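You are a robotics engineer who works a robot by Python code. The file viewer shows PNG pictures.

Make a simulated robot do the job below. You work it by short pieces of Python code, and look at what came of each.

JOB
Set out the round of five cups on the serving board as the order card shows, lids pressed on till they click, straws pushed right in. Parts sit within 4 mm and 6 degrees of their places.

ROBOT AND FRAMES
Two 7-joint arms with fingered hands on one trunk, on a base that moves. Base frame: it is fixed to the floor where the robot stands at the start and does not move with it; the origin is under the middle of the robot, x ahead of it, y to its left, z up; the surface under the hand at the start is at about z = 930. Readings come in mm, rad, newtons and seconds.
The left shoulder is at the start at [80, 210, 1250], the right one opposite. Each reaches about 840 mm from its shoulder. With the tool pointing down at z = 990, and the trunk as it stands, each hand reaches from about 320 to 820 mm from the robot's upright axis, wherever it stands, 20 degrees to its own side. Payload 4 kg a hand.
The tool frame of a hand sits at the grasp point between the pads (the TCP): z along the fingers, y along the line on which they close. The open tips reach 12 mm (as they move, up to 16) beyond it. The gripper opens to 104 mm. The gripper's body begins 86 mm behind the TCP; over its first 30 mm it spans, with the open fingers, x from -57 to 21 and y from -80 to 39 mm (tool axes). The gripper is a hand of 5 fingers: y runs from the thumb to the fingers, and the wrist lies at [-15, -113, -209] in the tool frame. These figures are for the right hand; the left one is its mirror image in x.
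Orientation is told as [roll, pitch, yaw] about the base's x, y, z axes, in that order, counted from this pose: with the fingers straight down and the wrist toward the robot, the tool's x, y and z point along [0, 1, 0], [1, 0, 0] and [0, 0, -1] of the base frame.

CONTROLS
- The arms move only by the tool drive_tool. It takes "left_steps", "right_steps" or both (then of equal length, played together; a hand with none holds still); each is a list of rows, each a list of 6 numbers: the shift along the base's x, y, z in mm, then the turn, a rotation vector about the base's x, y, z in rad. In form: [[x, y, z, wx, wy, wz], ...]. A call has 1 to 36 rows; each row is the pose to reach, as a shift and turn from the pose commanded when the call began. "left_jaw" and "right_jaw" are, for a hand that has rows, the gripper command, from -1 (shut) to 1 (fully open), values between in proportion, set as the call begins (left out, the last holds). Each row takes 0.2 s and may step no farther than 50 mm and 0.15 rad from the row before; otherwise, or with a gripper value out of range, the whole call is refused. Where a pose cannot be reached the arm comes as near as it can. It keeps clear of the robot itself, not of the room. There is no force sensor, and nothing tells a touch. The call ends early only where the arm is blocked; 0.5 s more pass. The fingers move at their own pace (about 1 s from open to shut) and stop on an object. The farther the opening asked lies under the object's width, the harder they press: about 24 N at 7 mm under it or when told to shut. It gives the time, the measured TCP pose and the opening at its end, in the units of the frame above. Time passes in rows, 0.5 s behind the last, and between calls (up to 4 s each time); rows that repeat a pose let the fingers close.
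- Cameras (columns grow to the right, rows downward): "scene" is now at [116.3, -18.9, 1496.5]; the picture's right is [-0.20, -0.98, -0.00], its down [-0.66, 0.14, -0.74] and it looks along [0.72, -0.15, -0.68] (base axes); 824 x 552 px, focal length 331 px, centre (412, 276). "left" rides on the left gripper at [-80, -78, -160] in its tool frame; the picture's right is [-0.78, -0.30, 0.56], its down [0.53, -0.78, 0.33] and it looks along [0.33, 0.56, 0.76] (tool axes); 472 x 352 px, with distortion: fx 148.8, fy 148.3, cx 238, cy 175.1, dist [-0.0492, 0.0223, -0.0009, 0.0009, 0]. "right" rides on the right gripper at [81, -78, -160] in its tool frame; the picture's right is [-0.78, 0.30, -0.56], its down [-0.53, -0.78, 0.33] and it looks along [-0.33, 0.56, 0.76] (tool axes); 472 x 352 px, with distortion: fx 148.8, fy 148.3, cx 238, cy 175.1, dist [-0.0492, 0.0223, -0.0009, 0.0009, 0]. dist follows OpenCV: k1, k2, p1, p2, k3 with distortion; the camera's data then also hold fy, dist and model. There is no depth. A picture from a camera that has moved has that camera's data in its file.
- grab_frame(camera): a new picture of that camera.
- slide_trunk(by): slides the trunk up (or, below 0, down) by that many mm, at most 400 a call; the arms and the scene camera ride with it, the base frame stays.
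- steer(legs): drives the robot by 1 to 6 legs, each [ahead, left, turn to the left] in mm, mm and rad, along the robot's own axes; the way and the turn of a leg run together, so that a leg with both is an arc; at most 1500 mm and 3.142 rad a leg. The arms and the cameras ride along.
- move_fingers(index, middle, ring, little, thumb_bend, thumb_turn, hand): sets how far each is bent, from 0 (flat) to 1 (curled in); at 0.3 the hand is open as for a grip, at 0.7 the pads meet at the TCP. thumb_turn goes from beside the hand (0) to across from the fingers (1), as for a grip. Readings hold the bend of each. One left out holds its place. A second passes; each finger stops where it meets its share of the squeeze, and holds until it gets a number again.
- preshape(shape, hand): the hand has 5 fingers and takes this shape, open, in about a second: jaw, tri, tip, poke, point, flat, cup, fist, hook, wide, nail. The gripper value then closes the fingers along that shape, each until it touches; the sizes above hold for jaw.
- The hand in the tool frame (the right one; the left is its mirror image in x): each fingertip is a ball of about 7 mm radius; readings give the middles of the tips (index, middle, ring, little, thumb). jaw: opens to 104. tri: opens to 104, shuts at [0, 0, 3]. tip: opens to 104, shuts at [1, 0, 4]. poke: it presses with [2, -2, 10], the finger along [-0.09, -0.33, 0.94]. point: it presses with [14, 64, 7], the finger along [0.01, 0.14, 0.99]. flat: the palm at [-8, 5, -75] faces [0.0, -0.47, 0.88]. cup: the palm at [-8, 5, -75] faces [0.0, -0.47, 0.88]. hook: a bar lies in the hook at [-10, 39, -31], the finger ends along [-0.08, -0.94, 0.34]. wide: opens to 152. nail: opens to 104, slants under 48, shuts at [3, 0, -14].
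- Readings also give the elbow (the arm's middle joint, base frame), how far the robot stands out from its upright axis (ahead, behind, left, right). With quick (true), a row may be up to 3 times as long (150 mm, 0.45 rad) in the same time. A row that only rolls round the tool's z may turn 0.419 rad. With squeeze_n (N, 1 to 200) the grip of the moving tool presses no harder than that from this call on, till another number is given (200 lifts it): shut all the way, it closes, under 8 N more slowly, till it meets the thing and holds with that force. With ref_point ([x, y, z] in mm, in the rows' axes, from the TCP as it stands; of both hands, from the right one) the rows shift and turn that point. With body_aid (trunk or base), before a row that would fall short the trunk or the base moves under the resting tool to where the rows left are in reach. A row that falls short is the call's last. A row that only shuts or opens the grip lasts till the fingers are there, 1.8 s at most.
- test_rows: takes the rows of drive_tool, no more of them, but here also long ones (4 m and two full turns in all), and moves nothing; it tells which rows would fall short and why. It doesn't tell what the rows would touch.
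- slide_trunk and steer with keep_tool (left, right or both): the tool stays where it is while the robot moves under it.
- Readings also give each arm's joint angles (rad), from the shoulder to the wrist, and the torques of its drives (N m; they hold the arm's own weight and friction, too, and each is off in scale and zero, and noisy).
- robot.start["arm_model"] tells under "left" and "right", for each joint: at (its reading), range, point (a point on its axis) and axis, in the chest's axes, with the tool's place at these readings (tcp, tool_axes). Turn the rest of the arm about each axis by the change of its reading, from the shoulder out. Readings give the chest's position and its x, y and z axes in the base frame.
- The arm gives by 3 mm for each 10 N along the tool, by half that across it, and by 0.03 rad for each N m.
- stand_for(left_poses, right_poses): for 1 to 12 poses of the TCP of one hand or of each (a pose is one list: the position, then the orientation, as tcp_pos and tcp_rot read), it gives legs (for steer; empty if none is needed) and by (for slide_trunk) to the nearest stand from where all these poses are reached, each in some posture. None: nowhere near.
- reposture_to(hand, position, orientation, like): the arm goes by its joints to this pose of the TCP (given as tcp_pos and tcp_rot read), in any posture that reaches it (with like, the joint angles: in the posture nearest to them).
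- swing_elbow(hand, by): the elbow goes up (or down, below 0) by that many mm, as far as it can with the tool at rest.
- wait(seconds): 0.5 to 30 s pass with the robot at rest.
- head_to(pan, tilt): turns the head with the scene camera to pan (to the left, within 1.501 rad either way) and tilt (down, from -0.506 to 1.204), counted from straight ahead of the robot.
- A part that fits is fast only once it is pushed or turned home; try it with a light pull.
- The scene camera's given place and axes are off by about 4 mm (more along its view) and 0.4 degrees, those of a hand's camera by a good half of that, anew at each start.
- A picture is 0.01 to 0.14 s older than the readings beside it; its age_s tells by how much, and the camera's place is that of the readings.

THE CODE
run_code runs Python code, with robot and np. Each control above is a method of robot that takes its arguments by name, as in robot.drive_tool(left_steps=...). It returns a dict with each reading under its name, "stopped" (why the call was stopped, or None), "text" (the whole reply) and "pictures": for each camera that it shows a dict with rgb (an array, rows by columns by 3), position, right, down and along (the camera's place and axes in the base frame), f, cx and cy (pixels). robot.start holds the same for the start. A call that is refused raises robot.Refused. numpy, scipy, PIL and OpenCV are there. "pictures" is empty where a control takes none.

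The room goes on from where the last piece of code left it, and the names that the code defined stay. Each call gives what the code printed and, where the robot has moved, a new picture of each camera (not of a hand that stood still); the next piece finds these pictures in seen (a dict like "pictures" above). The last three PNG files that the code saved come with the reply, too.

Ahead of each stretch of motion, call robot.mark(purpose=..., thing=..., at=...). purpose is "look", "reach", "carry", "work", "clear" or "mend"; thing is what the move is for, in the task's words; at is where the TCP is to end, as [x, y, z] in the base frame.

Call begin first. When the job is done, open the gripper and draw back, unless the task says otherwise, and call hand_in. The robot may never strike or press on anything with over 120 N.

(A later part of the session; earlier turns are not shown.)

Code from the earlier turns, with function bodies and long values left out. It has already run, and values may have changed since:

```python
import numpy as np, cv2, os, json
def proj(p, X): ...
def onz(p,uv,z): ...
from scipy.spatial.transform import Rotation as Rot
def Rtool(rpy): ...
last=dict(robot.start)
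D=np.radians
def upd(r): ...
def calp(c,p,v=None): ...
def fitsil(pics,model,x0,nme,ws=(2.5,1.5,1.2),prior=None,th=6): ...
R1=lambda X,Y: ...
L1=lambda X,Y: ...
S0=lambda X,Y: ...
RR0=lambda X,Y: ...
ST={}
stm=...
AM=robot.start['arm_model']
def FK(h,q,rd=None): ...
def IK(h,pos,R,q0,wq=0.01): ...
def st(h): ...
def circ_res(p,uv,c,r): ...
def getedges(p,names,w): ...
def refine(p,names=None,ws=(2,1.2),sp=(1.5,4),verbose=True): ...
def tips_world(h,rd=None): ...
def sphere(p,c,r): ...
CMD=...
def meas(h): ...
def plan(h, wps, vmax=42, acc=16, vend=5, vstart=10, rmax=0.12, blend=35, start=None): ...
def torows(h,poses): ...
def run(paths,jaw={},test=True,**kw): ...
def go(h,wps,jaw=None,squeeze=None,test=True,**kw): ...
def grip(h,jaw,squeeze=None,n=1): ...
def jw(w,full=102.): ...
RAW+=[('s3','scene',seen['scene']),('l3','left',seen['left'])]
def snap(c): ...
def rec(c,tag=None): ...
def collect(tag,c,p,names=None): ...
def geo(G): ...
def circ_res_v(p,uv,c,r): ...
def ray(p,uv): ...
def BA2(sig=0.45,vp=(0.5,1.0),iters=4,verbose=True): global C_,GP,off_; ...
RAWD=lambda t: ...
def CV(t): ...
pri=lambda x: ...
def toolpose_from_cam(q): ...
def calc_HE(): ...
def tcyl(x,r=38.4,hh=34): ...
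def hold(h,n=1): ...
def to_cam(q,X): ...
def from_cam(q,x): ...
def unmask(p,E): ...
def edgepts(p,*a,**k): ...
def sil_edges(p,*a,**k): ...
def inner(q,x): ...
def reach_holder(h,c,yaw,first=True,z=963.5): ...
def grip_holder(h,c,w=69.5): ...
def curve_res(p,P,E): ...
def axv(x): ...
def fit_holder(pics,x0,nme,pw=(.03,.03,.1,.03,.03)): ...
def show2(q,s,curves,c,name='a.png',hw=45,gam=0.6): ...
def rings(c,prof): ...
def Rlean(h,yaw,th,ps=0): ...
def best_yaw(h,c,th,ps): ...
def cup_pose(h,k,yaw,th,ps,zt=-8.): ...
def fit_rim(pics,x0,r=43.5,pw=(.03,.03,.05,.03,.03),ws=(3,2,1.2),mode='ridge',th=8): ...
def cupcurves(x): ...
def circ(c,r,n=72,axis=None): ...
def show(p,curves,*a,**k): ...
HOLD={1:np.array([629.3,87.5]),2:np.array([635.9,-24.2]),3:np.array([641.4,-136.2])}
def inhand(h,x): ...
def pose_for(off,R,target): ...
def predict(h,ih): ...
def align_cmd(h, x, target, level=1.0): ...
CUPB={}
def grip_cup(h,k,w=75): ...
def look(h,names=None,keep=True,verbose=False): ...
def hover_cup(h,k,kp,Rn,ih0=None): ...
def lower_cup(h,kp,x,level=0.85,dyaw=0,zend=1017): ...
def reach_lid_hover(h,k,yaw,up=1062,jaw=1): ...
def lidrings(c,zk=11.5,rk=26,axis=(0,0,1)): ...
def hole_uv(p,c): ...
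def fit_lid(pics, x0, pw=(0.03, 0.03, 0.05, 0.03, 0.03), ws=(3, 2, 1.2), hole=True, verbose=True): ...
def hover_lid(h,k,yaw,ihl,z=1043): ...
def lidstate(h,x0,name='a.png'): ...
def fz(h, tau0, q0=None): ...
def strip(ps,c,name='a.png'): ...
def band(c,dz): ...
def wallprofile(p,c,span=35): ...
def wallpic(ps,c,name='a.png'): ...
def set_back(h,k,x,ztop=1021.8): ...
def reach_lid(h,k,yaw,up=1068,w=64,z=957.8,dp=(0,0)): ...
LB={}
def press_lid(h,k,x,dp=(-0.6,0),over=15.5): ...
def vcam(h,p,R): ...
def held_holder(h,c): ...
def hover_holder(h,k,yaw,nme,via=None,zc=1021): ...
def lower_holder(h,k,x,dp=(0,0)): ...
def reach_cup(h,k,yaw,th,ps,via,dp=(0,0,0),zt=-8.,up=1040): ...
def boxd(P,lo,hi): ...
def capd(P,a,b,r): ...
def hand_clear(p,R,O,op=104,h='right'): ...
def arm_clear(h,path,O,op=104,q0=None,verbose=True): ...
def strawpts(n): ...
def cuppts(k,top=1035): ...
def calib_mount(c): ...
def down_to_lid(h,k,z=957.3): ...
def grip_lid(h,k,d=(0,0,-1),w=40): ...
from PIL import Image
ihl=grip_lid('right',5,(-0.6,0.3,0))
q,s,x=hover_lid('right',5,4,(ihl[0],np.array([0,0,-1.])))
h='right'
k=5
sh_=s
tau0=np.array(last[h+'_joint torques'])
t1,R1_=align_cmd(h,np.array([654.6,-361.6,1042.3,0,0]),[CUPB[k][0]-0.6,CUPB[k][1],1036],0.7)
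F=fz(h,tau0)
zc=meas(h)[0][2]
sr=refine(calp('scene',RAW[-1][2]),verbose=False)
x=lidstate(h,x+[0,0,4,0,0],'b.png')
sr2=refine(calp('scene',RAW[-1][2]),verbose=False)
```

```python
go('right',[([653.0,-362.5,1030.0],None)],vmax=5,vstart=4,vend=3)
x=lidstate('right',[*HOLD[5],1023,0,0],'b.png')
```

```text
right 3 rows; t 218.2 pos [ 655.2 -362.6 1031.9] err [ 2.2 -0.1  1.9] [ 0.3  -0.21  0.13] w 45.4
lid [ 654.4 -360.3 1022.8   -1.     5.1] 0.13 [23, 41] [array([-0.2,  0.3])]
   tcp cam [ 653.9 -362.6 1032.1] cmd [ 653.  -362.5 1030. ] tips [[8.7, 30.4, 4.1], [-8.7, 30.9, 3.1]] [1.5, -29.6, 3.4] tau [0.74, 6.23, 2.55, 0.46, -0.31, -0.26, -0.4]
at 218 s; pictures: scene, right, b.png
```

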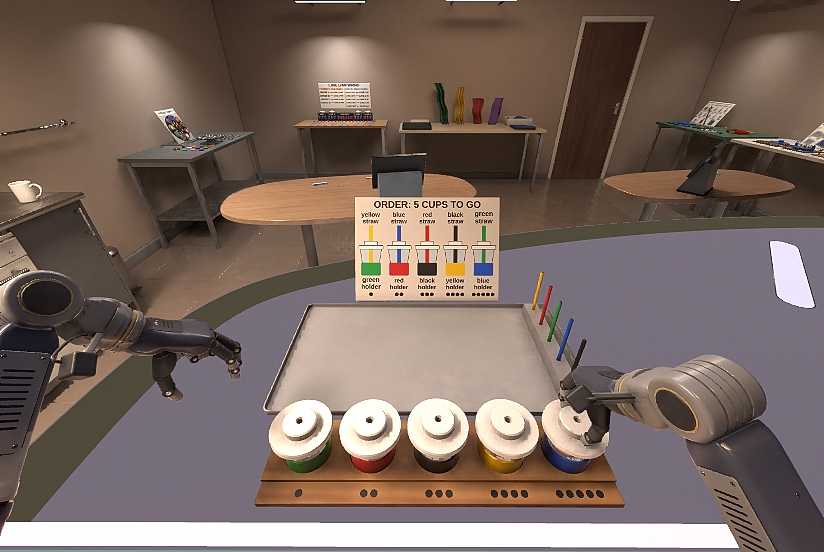

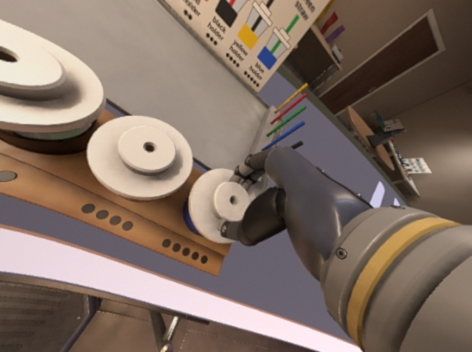

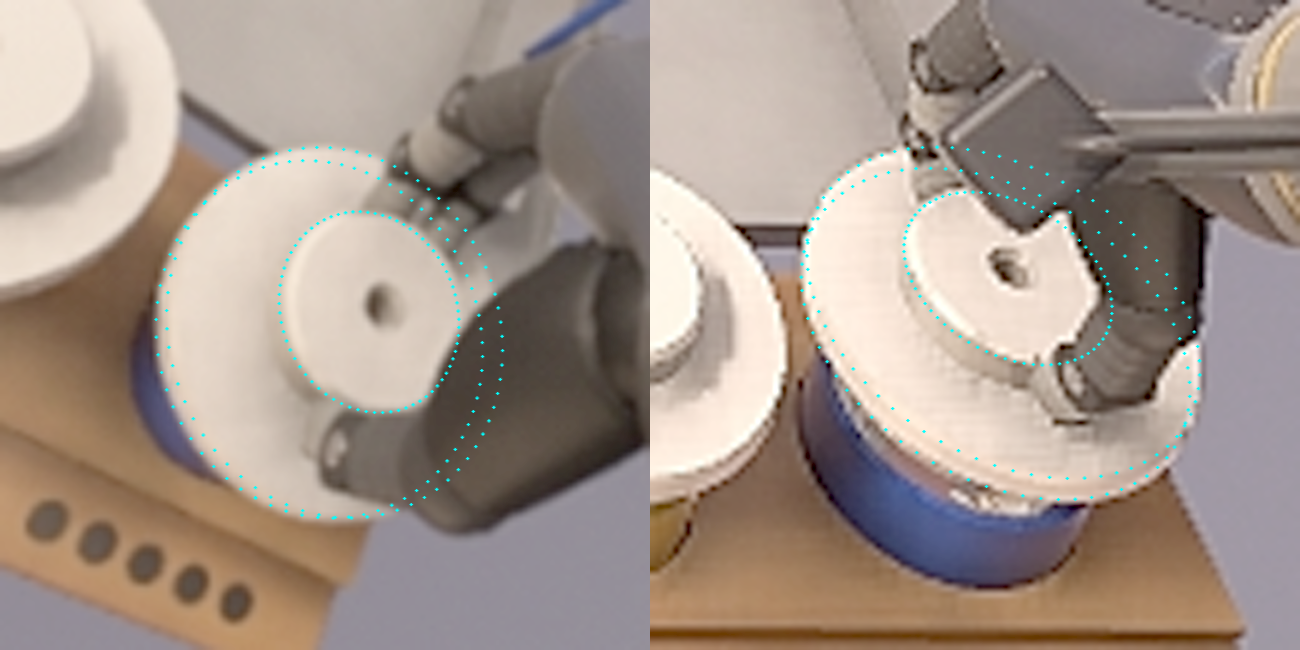

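```python
print(np.round(AM['right']['range'],2)); print(LB)
LB[4]=np.array([648.5,-249.3,1023.]) if 4 not in LB else LB[4]
LB[5]=np.array([654.2,-361.3,1023.])
h='right'; q0=np.array(last['right_joint angles'])
def tr(pos,R,h='right'):
    p0,R0=CMD[h]; row=list(np.array(pos)-p0)+list(Rot.from_matrix(R@R0.T).as_rotvec())
    t=robot.test_rows(**{h+'_steps':[[float(v) for v in row]]})['text']; return t
for th in (0,35,50):
  for k in (1,3,5):
    out=[]
    for yaw in (-60,-40,-20,0,20,40,60):
        R=Rlean(h,yaw,th); pos=np.r_[LB[k][:2],1175]
        q,e=IK(h,pos,R,q0); t=tr(pos,R)
        out.append('%d:%s(%.0f,q6 %.2f)'%(yaw,'ok' if 'every row is in reach' in t else 'NO',e,q[5]))
    print(th,k,' '.join(out))
print(tr(np.r_[LB[3][:2],1175],Rlean(h,0,0))[:600])
```

```text
[[-1.9  1.9]
 [-1.1  2.2]
 [-2.6  2.6]
 [ 0.   2.6]
 [-2.9  2.9]
 [-2.   2. ]
 [-3.   3. ]]
{3: array([ 644.4, -136.5, 1022.8,   -0.5,    2.4]), 2: array([ 636.8,  -25.9, 1022.6,   -1.2,    1.9]), 1: array([ 630.4,   86.8, 1022.8,   -1.1,    0.9])}
0 1 -60:NO(0,q6 -2.01) -40:ok(0,q6 -2.01) -20:ok(0,q6 -2.01) 0:ok(0,q6 -2.00) 20:ok(0,q6 -1.84) 40:ok(0,q6 -1.68) 60:ok(0,q6 -1.56)
0 3 -60:ok(0,q6 -2.01) -40:ok(0,q6 -2.01) -20:ok(0,q6 -2.01) 0:ok(0,q6 -2.01) 20:ok(0,q6 -1.95) 40:ok(0,q6 -1.79) 60:ok(0,q6 -1.73)
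0 5 -60:ok(0,q6 -2.01) -40:ok(0,q6 -2.01) -20:ok(0,q6 -2.01) 0:ok(0,q6 -1.98) 20:ok(0,q6 -1.87) 40:ok(0,q6 -1.86) 60:ok(0,q6 -1.94)
35 1 -60:ok(0,q6 -2.01) -40:ok(0,q6 -2.01) -20:ok(0,q6 -1.92) 0:ok(0,q6 -1.68) 20:ok(0,q6 -1.47) 40:ok(0,q6 -1.38) 60:ok(0,q6 -1.47)
35 3 -60:ok(0,q6 -2.01) -40:ok(0,q6 -2.01) -20:ok(0,q6 -2.00) 0:ok(0,q6 -1.73) 20:ok(0,q6 -1.60) 40:ok(0,q6 -1.63) 60:ok(0,q6 -1.78)
35 5 -60:ok(0,q6 -2.01) -40:ok(0,q6 -1.97) -20:ok(0,q6 -1.78) 0:ok(0,q6 -1.74) 20:ok(0,q6 -1.82) 40:ok(0,q6 -1.97) 60:ok(0,q6 -2.01)
50 1 -60:ok(0,q6 -2.01) -40:ok(0,q6 -2.01) -20:ok(0,q6 -1.74) 0:ok(0,q6 -1.46) 20:ok(0,q6 -1.26) 40:ok(0,q6 -1.25) 60:ok(0,q6 -1.45)
50 3 -60:ok(0,q6 -2.01) -40:ok(0,q6 -2.01) -20:ok(0,q6 -1.73) 0:ok(0,q6 -1.50) 20:ok(0,q6 -1.46) 40:ok(0,q6 -1.59) 60:ok(0,q6 -1.80)
50 5 -60:ok(0,q6 -1.96) -40:ok(0,q6 -1.71) -20:ok(0,q6 -1.60) 0:ok(0,q6 -1.66) 20:ok(0,q6 -1.81) 40:ok(0,q6 -2.01) 60:ok(0,q6 -2.01)
every row is in reach
right fingertips at the last pose, as now bent (base frame): [[676.0, -128.0, 1170.0], [675.0, -146.0, 1171.0], [640.0, -162.0, 1239.0], [639.0, -174.0, 1245.0], [615.0, -136.0, 1171.0]]
at 218 s; pictures: scene
```

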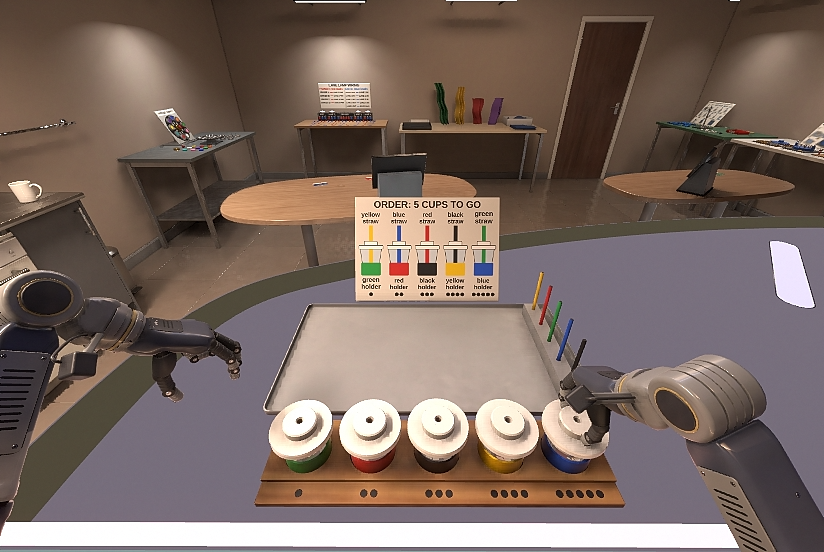

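```python
q=look('right'); s=look('scene')
cur=[np.linspace(ST[n][:3],ST[n][3:6],8) for n in ST]
a=show(s,cur,(515,255,615,385),7,None,dot=True,gam=0.7); u=proj(q,ST['blue'][:3])[0]
b=show(q,cur,(245,75,345,205),7,None,dot=True,gam=0.7)
Image.fromarray(np.hstack([a,b])).save('a.png')
h='right'; n='black'; yaw=20; Rn=Rtool([0,0,D(yaw)]); top=ST[n][:3]; p=CMD[h][0]
g=top-[0,0,15]-Rn@[0,2,0]
path=hold(h)+plan(h,[([p[0],p[1],1085],None),([g[0]-8,g[1],1128],Rn),([g[0],g[1],1100],None,20),(g,None,10)],blend=25,vend=3)
arm_clear(h,path,np.vstack([strawpts(m) for m in ST if m!=n]),58); arm_clear(h,path,strawpts(n),58)
print(np.array([p for p,R in path]).round())
```

```text
hand clearance (np.float64(9.3), 'fingers', 11, [787.0, -411.0, 1070.0]) forearm (np.float64(210.2), 11, [443.0, -525.0, 1111.0]) end q [0.89, 1.13, -0.83, 1.39, 1.01, -1.48, -0.14]
hand clearance (np.float64(20.6), 'curled', 11, [787.0, -411.0, 1070.0]) forearm (np.float64(176.0), 11, [443.0, -525.0, 1111.0]) end q [0.89, 1.13, -0.83, 1.39, 1.01, -1.48, -0.14]
[[ 653. -362. 1030.]
 [ 653. -362. 1047.]
 [ 656. -364. 1076.]
 [ 683. -374. 1095.]
 [ 719. -388. 1108.]
 [ 754. -402. 1120.]
 [ 776. -410. 1124.]
 [ 784. -411. 1110.]
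 [ 786. -411. 1097.]
 [ 787. -411. 1087.]
 [ 787. -411. 1078.]
 [ 787. -411. 1070.]]
at 218 s; pictures: a.png
```

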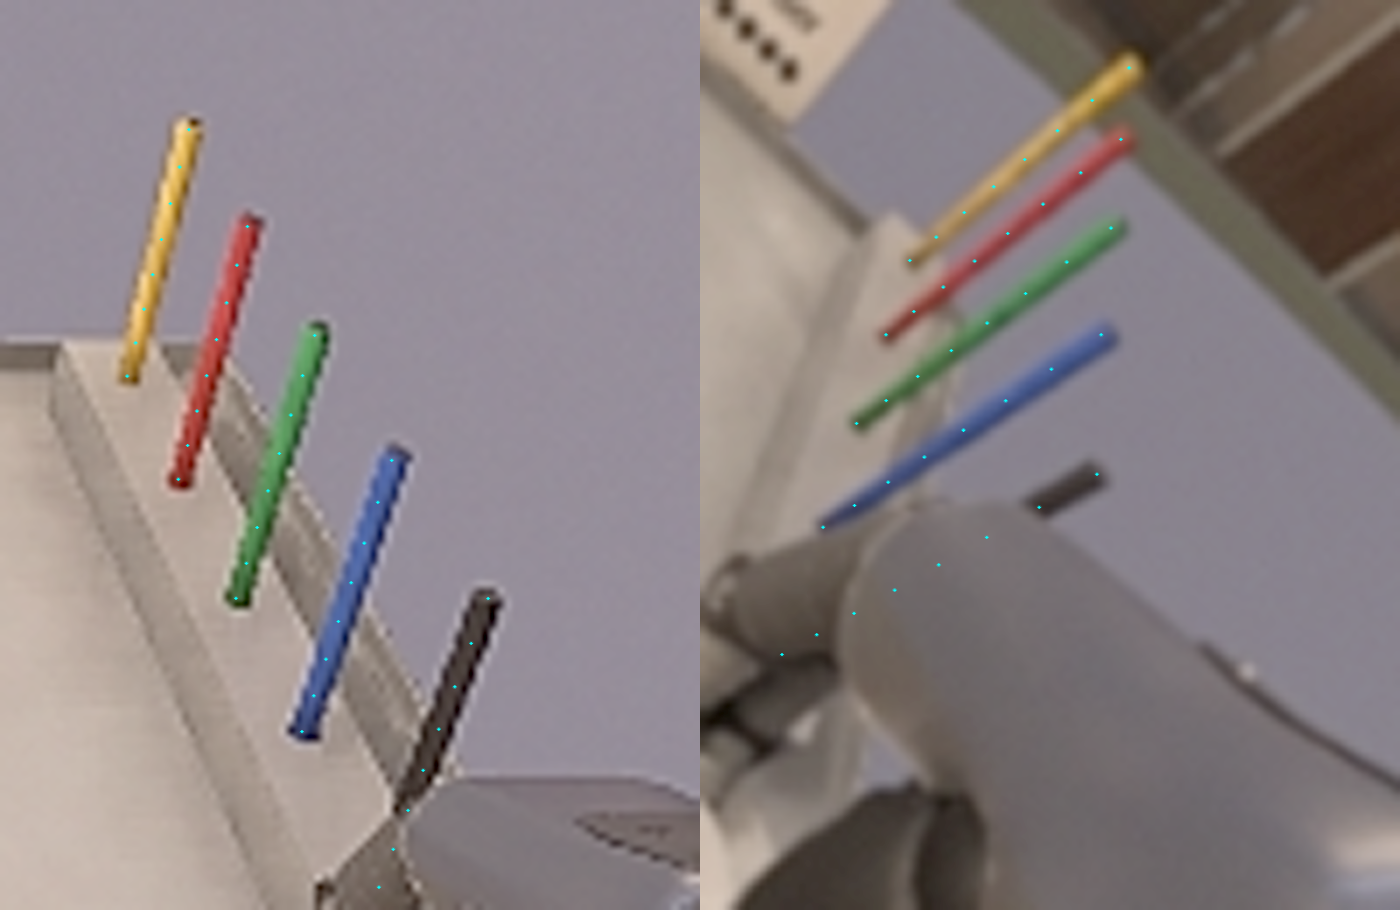

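```python
h='right'; n='black'; yaw=35; Rn=Rtool([0,0,D(yaw)]); top=ST[n][:3]; p=CMD[h][0]
g=top-[0,0,15]-Rn@[0,2,0]-[0.8,0,0]
path=hold(h)+plan(h,[([p[0],p[1],1092],None),([g[0]-8,g[1],1132],Rn),([g[0],g[1],1100],None,20),(g,None,10)],blend=25,vend=3)
arm_clear(h,path,np.vstack([strawpts(m) for m in ST if m!=n]),58); arm_clear(h,path,strawpts(n),58)
robot.mark(purpose='reach',thing='black straw',at=[float(v) for v in g])
run({h:path},{h:jw(58)})
q=look(h); s=look('scene'); st(h)
cur=[np.linspace(ST[n][:3],ST[n][3:6],8)]
show2(q,s,[sphere(q,t,7) for t in tips_world(h)[[0,1,4]]]+cur,g-[0,0,20],hw=45)
```

```text
hand clearance (np.float64(11.6), 'fingers', 11, [786.0, -412.0, 1087.0]) forearm (np.float64(207.2), 13, [450.0, -524.0, 1118.0]) end q [0.87, 1.16, -0.79, 1.27, 1.17, -1.52, -0.46]
hand clearance (np.float64(20.2), 'curled', 13, [786.0, -412.0, 1070.0]) forearm (np.float64(175.7), 13, [450.0, -524.0, 1118.0]) end q [0.87, 1.16, -0.79, 1.27, 1.17, -1.52, -0.46]
right 14 rows; t 222.4 pos [ 786.1 -412.3 1068.3] err [ 0.05 -0.68 -1.54] [ 0.23  0.16 -0.05] w 58.7
  (unrefined right 1 [-1.8 -0.1 -1.5] [-0.2  0.2  0.1] )
right t 222.4 pos [786.1, -412.3, 1068.3] rot [ 0.29  0.   34.95] w 58.7 elbow [446.5, -528.8, 1120.4] chest z 1251.2
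   tips [[8.2, 37.6, 4.2], [-9.0, 36.5, 4.0], [-25.1, -6.5, -54.8], [-35.9, -8.7, -61.4], [0.1, -38.0, 3.0]] bend [0.47, 0.47, 0.95, 0.96, 0.48, 1.0]
   q [0.887, 1.166, -0.812, 1.286, 1.18, -1.511, -0.442] tau [0.37, 13.49, 5.66, 3.32, 0.2, 0.81, -0.12]
at 222 s; pictures: scene, right, a.png
```

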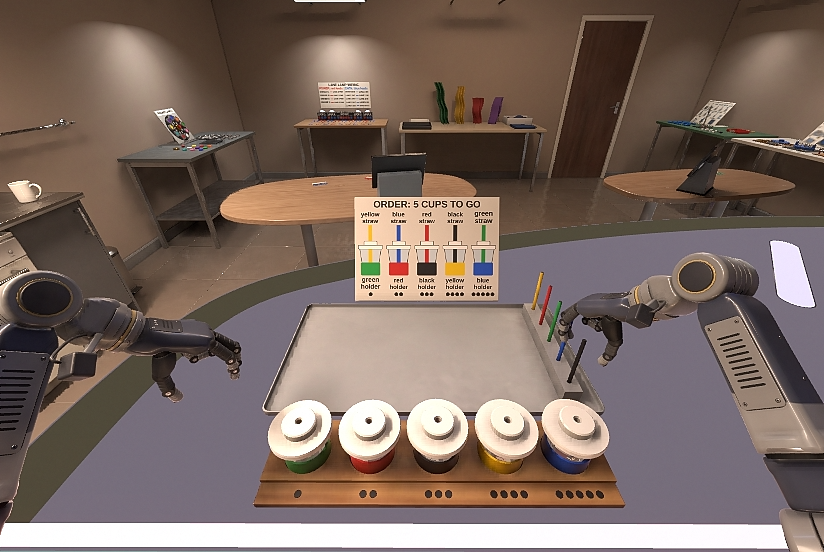

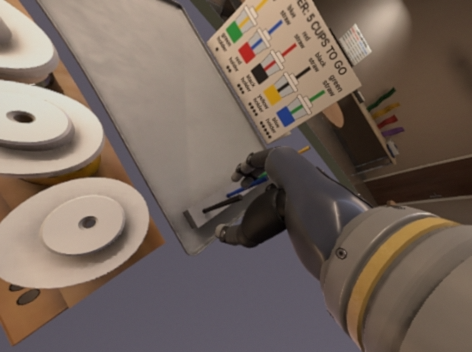

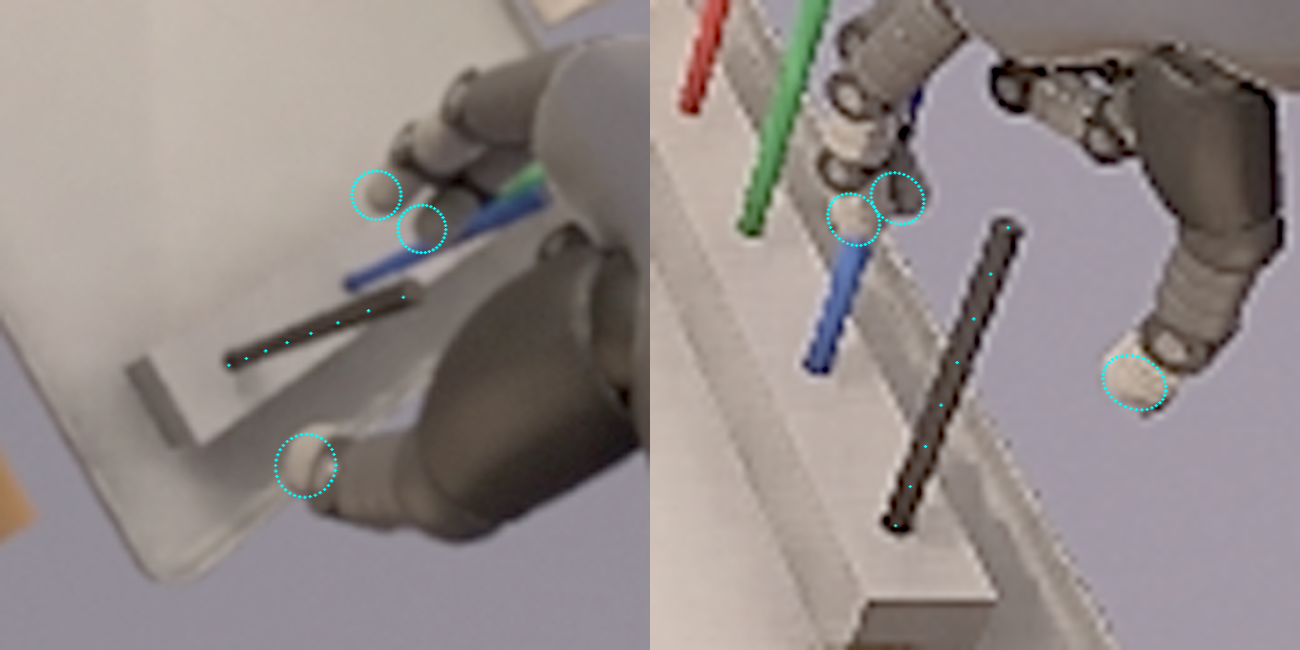

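```python
print('straw top in tool',meas(h)[1].T@(ST[n][:3]-meas(h)[0]))
grip(h,-1,8); st(h)
q=look(h); s=look('scene')
show2(q,s,[sphere(q,t,7) for t in tips_world(h)[[0,1,4]]]+cur,g-[0,0,20],hw=45)
```

```text
straw top in tool [  0.2   3.  -16.5]
right 1 rows; t 225.3 pos [ 786.1 -412.1 1068.4] err [ 0.05 -0.48 -1.44] [ 0.23  0.16 -0.05] w 0.3
right t 225.3 pos [786.1, -412.1, 1068.4] rot [ 0.29  0.   34.95] w 0.3 elbow [446.5, -528.8, 1120.4] chest z 1251.2
   tips [[9.5, 6.9, 4.3], [-9.3, 1.1, 3.4], [-24.2, -7.1, -59.0], [-36.5, -6.6, -66.3], [-0.3, -3.8, 1.3]] bend [0.7, 0.72, 0.98, 0.99, 0.7, 1.0]
   q [0.887, 1.166, -0.812, 1.286, 1.18, -1.511, -0.442] tau [1.29, 13.35, 5.57, 3.15, 0.2, 0.77, -0.16]
  (unrefined right 1 [-1.6  0.  -1.3] [-0.2  0.2  0.1] )
at 225 s; pictures: scene, right, a.png
```

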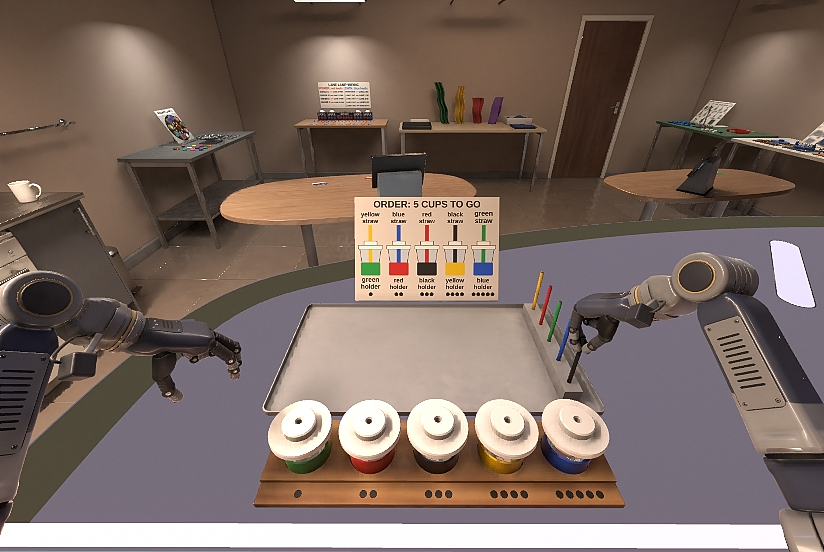

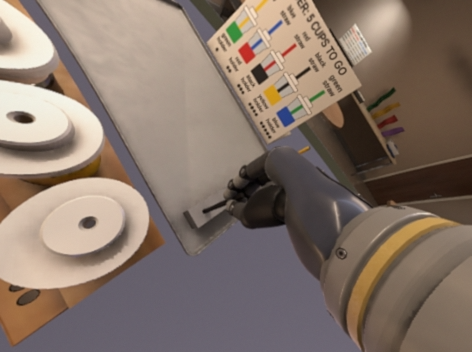

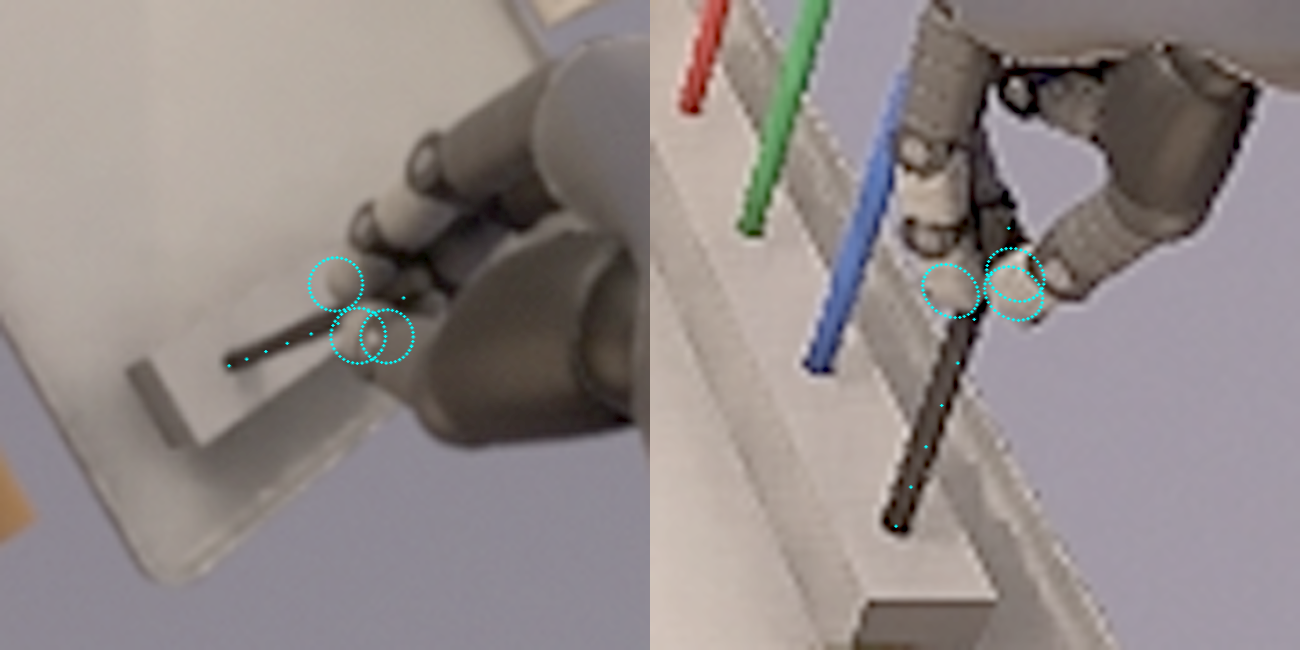

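```python
robot.mark(purpose='mend',thing='black straw',at=[float(v) for v in CMD[h][0]+[0,0,34]])
grip(h,jw(40),14); st(h)
s=look('scene'); q=look(h)
show2(q,s,[sphere(q,t,7) for t in tips_world(h)[[0,1,4]]]+cur,g-[0,0,20],hw=45)
```

```text
right 1 rows; t 226.4 pos [ 786.2 -412.1 1068.4] err [ 0.15 -0.48 -1.44] [ 0.23  0.16 -0.05] w 40.7
right t 226.4 pos [786.2, -412.1, 1068.4] rot [ 0.29  0.   34.95] w 40.7 elbow [446.5, -528.8, 1120.4] chest z 1251.2
   tips [[8.0, 28.0, 4.5], [-9.2, 28.4, 4.2], [-24.8, -7.0, -54.7], [-35.6, -7.9, -62.0], [-0.7, -28.3, 2.0]] bend [0.53, 0.54, 0.95, 0.96, 0.55, 1.0]
   q [0.887, 1.166, -0.812, 1.286, 1.18, -1.511, -0.442] tau [0.93, 13.06, 5.28, 3.17, 0.21, 0.74, -0.2]
  (unrefined right 1 [-1.8  0.1 -1.5] [-0.2  0.2  0.1] )
at 226 s; pictures: scene, right, a.png
```

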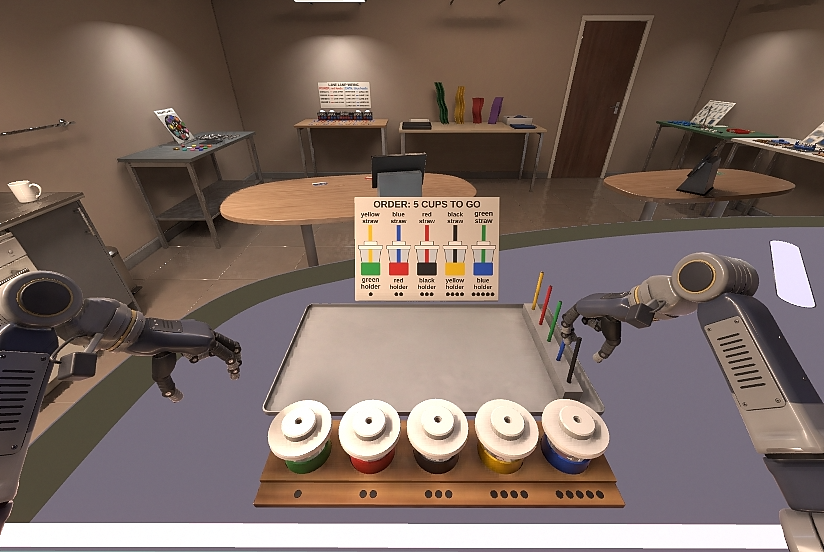

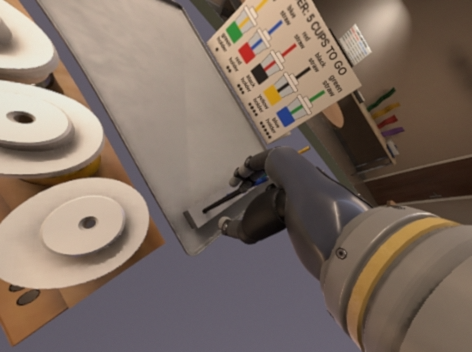

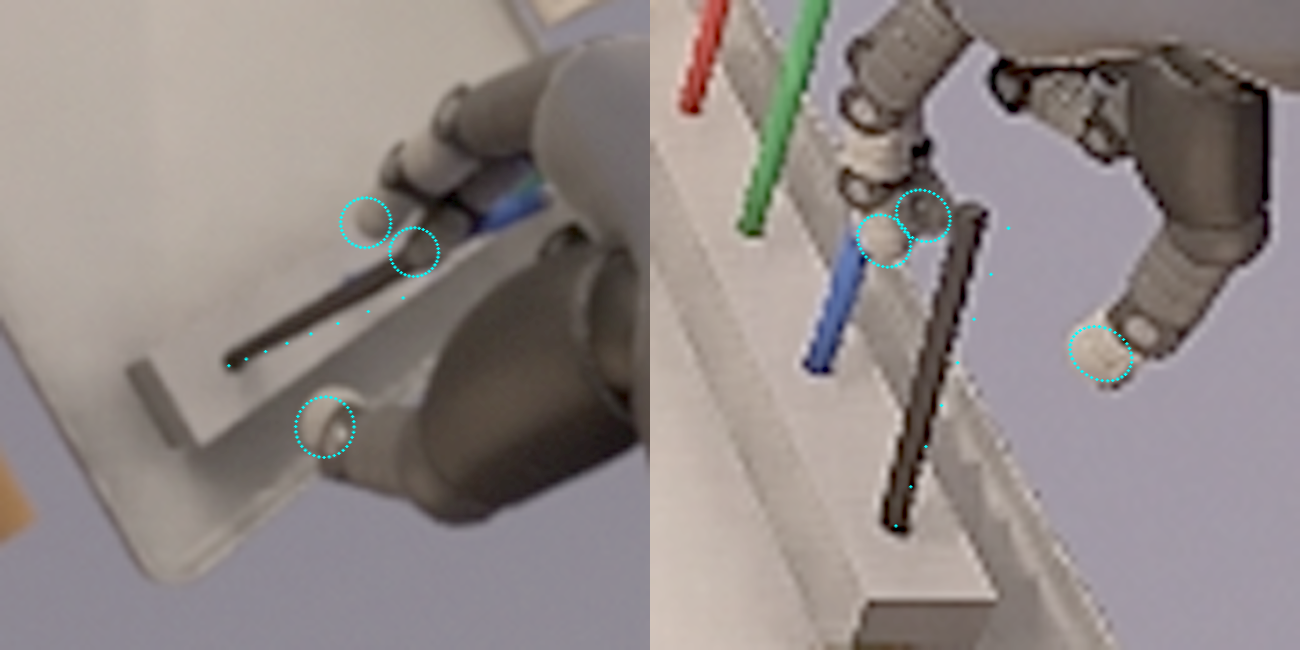

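```python
go(h,[(CMD[h][0]+[0,0,32],None)],vmax=20,vstart=10,vend=6)
r=upd(robot.preshape(shape='tip',hand='right')); st(h)
s=look('scene'); q=look(h)
show2(q,s,[sphere(q,t,7) for t in tips_world(h)[[0,4]]]+cur,g-[0,0,10],hw=50)
```

```text
right 3 rows; t 227.3 pos [ 787.2 -411.  1100.9] err [ 1.15  0.62 -0.94] [ 0.19  0.13 -0.05] w 40.5
right t 228.2 pos [787.0, -411.5, 1100.5] rot [ 0.29  0.   34.95] w 96.0 elbow [457.3, -529.9, 1137.4] chest z 1251.2
   tips [[1.5, 56.9, 3.2], [-8.8, -4.4, -42.4], [-24.8, -7.0, -54.7], [-35.6, -7.9, -62.0], [0.2, -58.9, 0.4]] bend [0.31, 0.9, 0.95, 0.96, 0.35, 0.98]
   q [0.867, 1.232, -0.775, 1.271, 1.204, -1.562, -0.415] tau [1.09, 13.89, 5.34, 2.89, 0.25, 0.78, -0.23]
  (unrefined right 1 [-0.4 -0.8 -0.5] [-0.3  0.   0.1] )
at 229 s; pictures: scene, right, a.png
```

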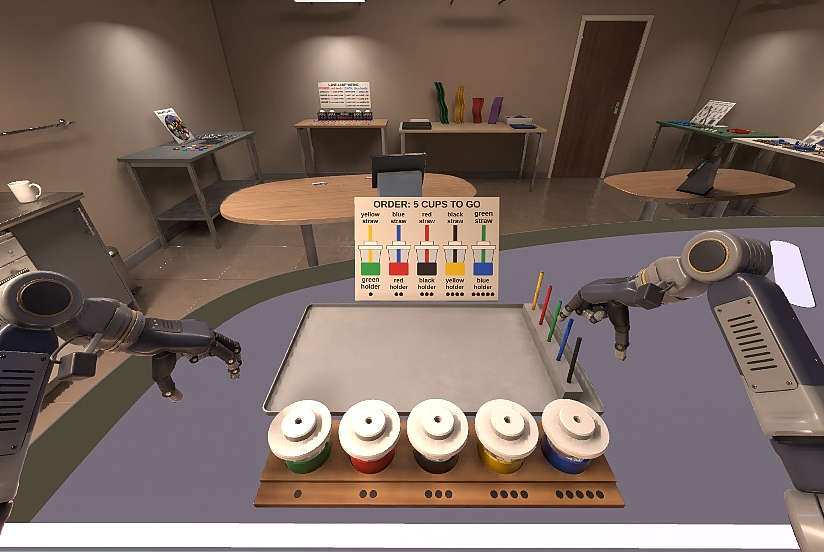

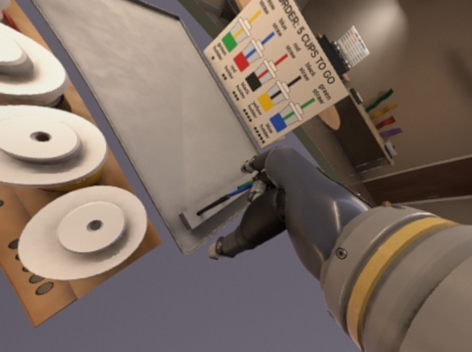

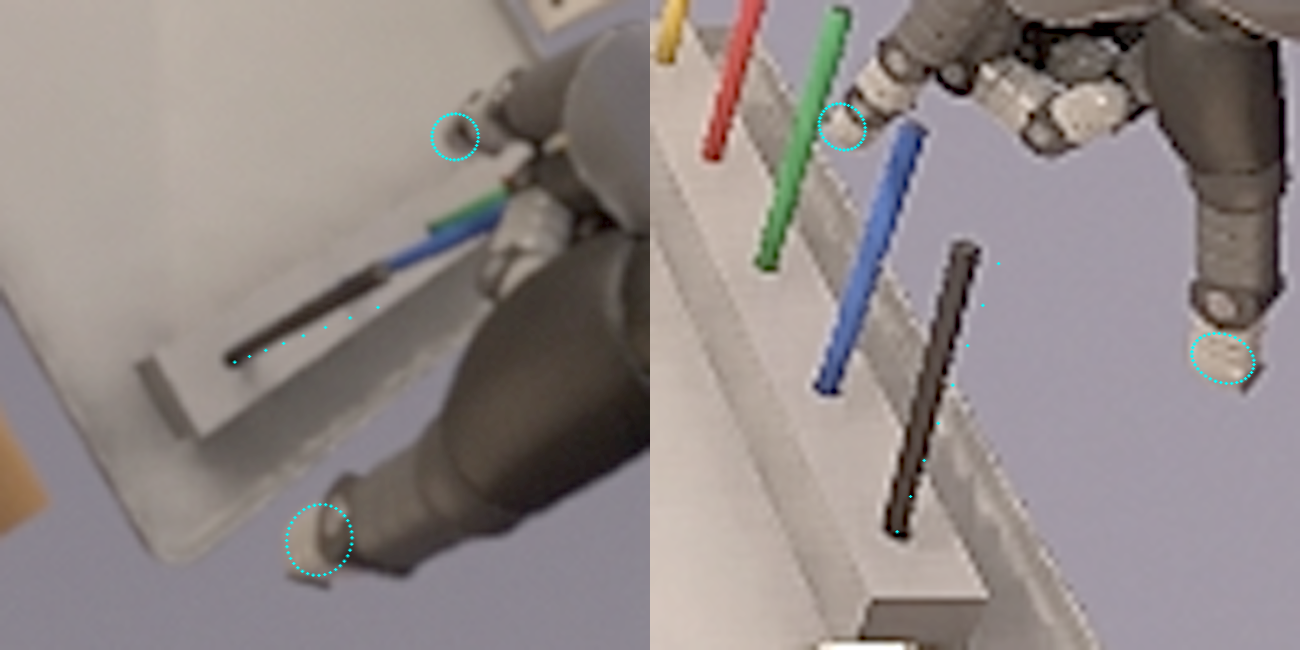

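```python
ut=np.array([proj(s,g-[0,0,10])[0]])[0]+ (np.array([965-650,250])/6.5-50)
t0=onz(s,ut,1084.3); print(t0)
x0=np.r_[np.ravel(t0),ST['black'][3:]]
pr=lambda x:np.r_[(x[5]-969.5)*2,(x[6]-3.7)*2,(x[2]-1084.3)*0.7,(x[3:5]-ST['black'][3:5])*0.2]
x,e,nn,Es=fitsil([s],stm,x0,'black',prior=pr); print(x,e,nn)
cur=[np.linspace(x[:3],x[3:6],8),circ(x[:3],x[6],12)]
show2(q,s,cur,x[:3]-[0,0,40],hw=35)
```

```text
[[ 791.2 -404.1 1084.3]]
[ 795.  -403.9 1084.3  789.4 -409.9  969.5    3.8] 0.12 73
at 229 s; pictures: a.png
```

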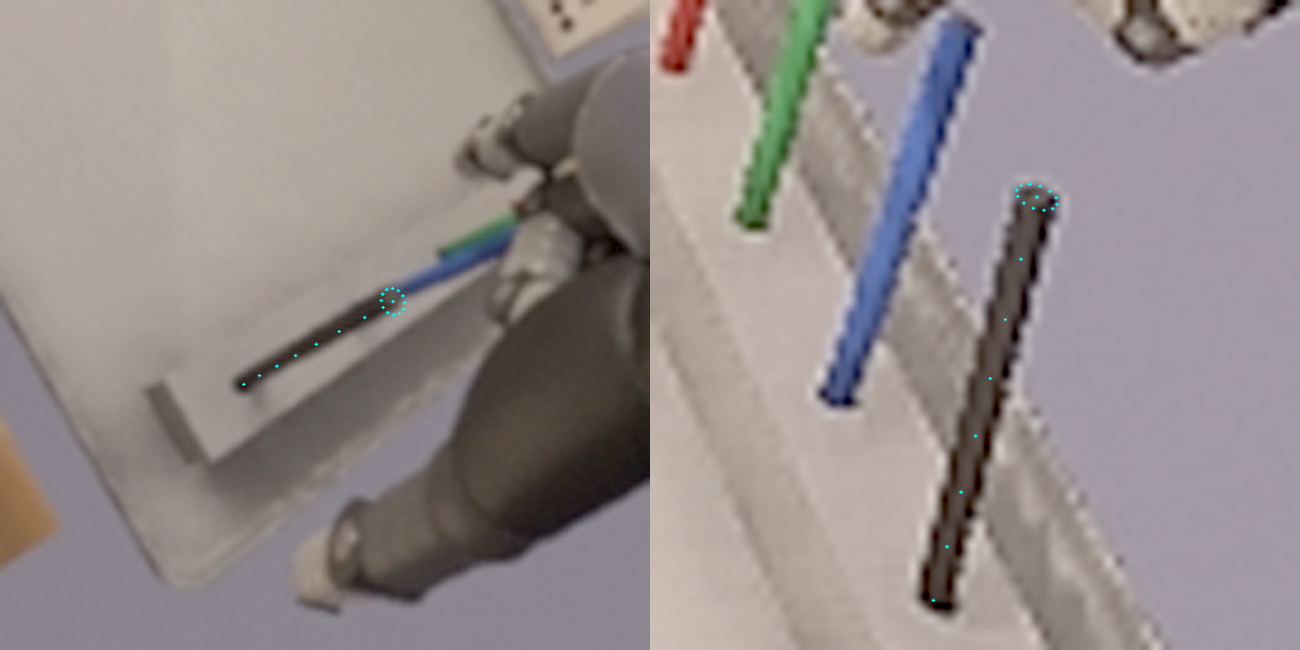

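```python
ST['black']=x.copy()
def straw_pose(n,yaw,th=0,depth=18,off=(0.8,0,3)):
    x=ST[n]; a=(x[:3]-x[3:6]); a/=np.linalg.norm(a); v=np.cross([0,0,1.],a)
    R=Rot.from_rotvec(v).as_matrix()@Rlean('right',yaw,th); return x[:3]-depth*a-R@np.array(off,float),R,a
g,Rg,ax=straw_pose('black',35); print(g,ax)
robot.mark(purpose='reach',thing='black straw',at=[float(v) for v in g])
go(h,[(g+ax*18,Rg,8),(g,None,8)],jaw=jw(24),blend=8,vstart=5,vend=3); st(h)
s=look('scene'); q=look(h)
def strawview(q,s,x,c=None,name='a.png',hw=35,tips=(0,4)):
    cur=[np.linspace(x[:3],x[3:6],8),circ(x[:3],x[6],12),circ(x[3:6],x[6],12)]
    show2(q,s,[(sphere(q,t,6.5),(255,255,0)) for t in tips_world('right')[list(tips)]]+cur,x[:3]-[0,0,40] if c is None else c,name,hw=hw)
strawview(q,s,ST['black'])
p,R=meas(h); print('top in tool',R.T@(ST['black'][:3]-p),R.T@ax)
```

```text
[ 794.8 -405.4 1069.4] [0.  0.1 1. ]
right 6 rows; t 231.1 pos [ 795.7 -406.9 1068. ] err [ 0.95 -1.54 -1.35] [ 0.08  0.15 -0.15] w 26.9
right t 231.1 pos [795.7, -406.9, 1068.0] rot [-0.69  4.07 34.84] w 26.9 elbow [466.5, -523.8, 1132.3] chest z 1251.2
   tips [[0.8, 18.1, 4.1], [-8.7, -3.8, -47.9], [-24.8, -7.1, -55.9], [-35.6, -7.9, -62.0], [-0.2, -19.7, 1.8]] bend [0.61, 0.93, 0.95, 0.96, 0.59, 1.0]
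   q [0.824, 1.215, -0.827, 1.222, 1.147, -1.541, -0.422] tau [0.31, 13.43, 5.52, 3.25, 0.08, 0.85, -0.21]
  (unrefined right 0 [0. 0. 0.] [-0. -0. -0.] )
top in tool [  2.6  -0.  -16.4] [ 0. -0. -1.]
at 231 s; pictures: scene, right, a.png
```

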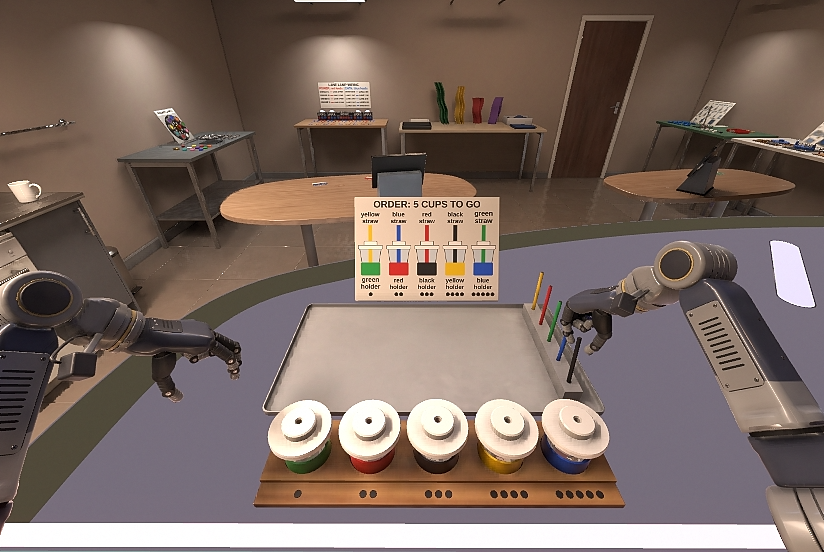

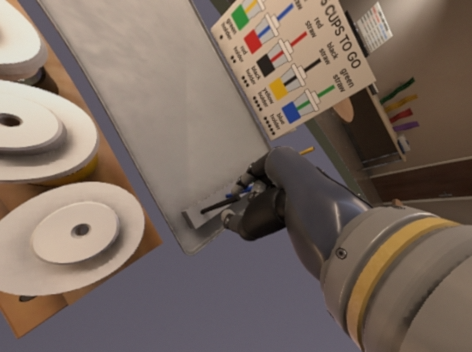

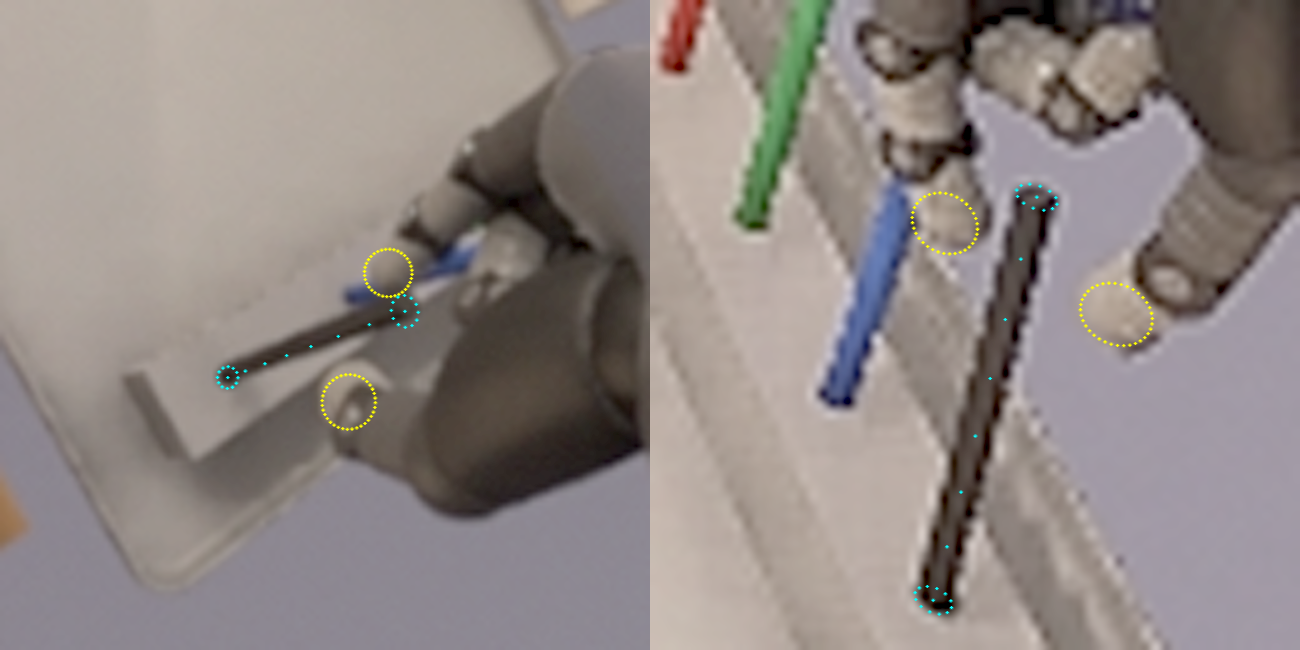

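```python
pc,Rc=toolpose_from_cam(q); print(pc,'top in tool(cam)',Rc.T@(ST['black'][:3]-pc))
xq,e,nn,Es=fitsil([q],stm,ST['black'],'black',prior=lambda x:np.r_[(x[5]-969.5)*2,(x[6]-3.7)*2,(x[2]-1084.3)*2,(x[[0,1,3,4]]-ST['black'][[0,1,3,4]])*0.1]); print(xq,e,nn,'in tool',Rc.T@(xq[:3]-pc),Rc.T@(xq[3:6]-pc))
u=proj(q,pc)[0]
show(q,[circ(xq[:3],3.7,12),(sphere(q,pc+Rc@np.array(last['right_fingertips'][0]),6.5),(255,255,0)),(sphere(q,pc+Rc@np.array(last['right_fingertips'][4]),6.5),(255,255,0))],(u[0]-35,u[1]-35,u[0]+35,u[1]+35),12,'a.png',dot=True,gam=0.6)
```

```text
[ 796.9 -406.5 1067. ] top in tool(cam) [  3.   -1.3 -17.3]
[ 795.8 -402.6 1084.3  790.  -408.5  969.5    3.5] 0.1 62 in tool [  3.7   0.1 -17.4] [ 3.4  0.3 97.7]
at 231 s; pictures: a.png
```

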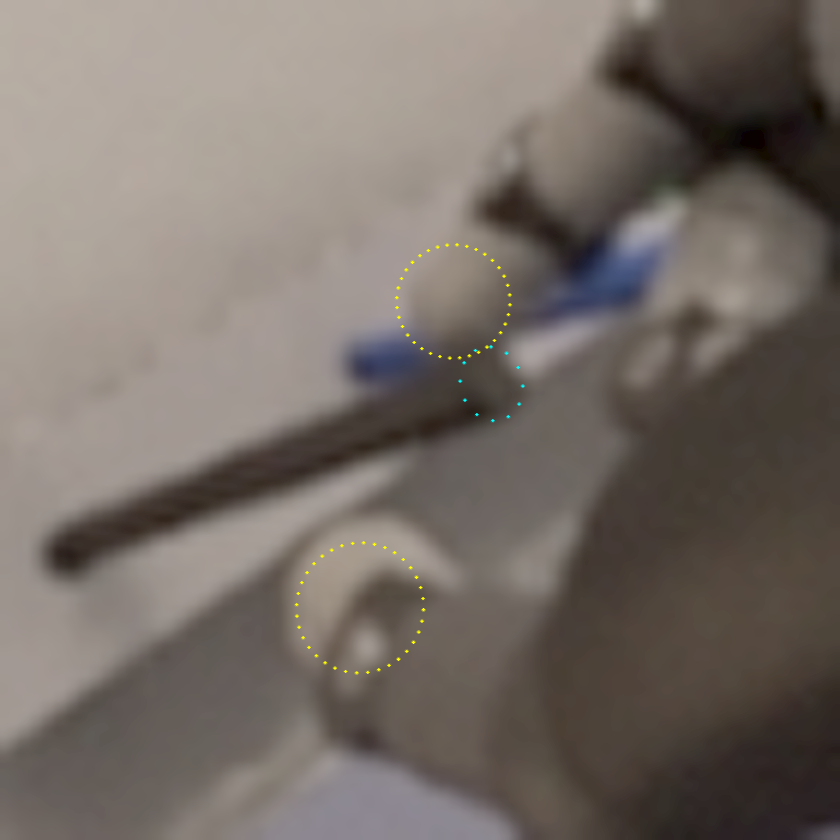

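```python
t=CMD[h][0]+CMD[h][1]@[2.3,0,0]
run({h:[(t,CMD[h][1])]*2},{h:-1},squeeze_n=8); st(h)
s=look('scene'); q=look(h); strawview(q,s,ST['black'])
```

```text
right 2 rows; t 232.0 pos [ 794.5 -404.2 1068.4] err [ 1.07 -0.73 -0.92] [ 0.08  0.15 -0.15] w 6.0
right t 232.0 pos [794.5, -404.2, 1068.4] rot [-0.69  4.07 34.84] w 6.0 elbow [465.3, -523.3, 1130.9] chest z 1251.2
   tips [[1.0, 11.1, 4.1], [-8.9, -4.3, -47.0], [-24.6, -7.3, -55.0], [-37.5, -7.6, -62.0], [-0.1, -10.7, 2.8]] bend [0.66, 0.93, 0.95, 0.96, 0.68, 1.0]
   q [0.824, 1.211, -0.827, 1.234, 1.143, -1.543, -0.412] tau [0.76, 14.15, 5.51, 3.2, 0.13, 0.68, -0.21]
  (unrefined right 0 [0. 0. 0.] [ 0. -0.  0.] )
at 232 s; pictures: scene, right, a.png
```

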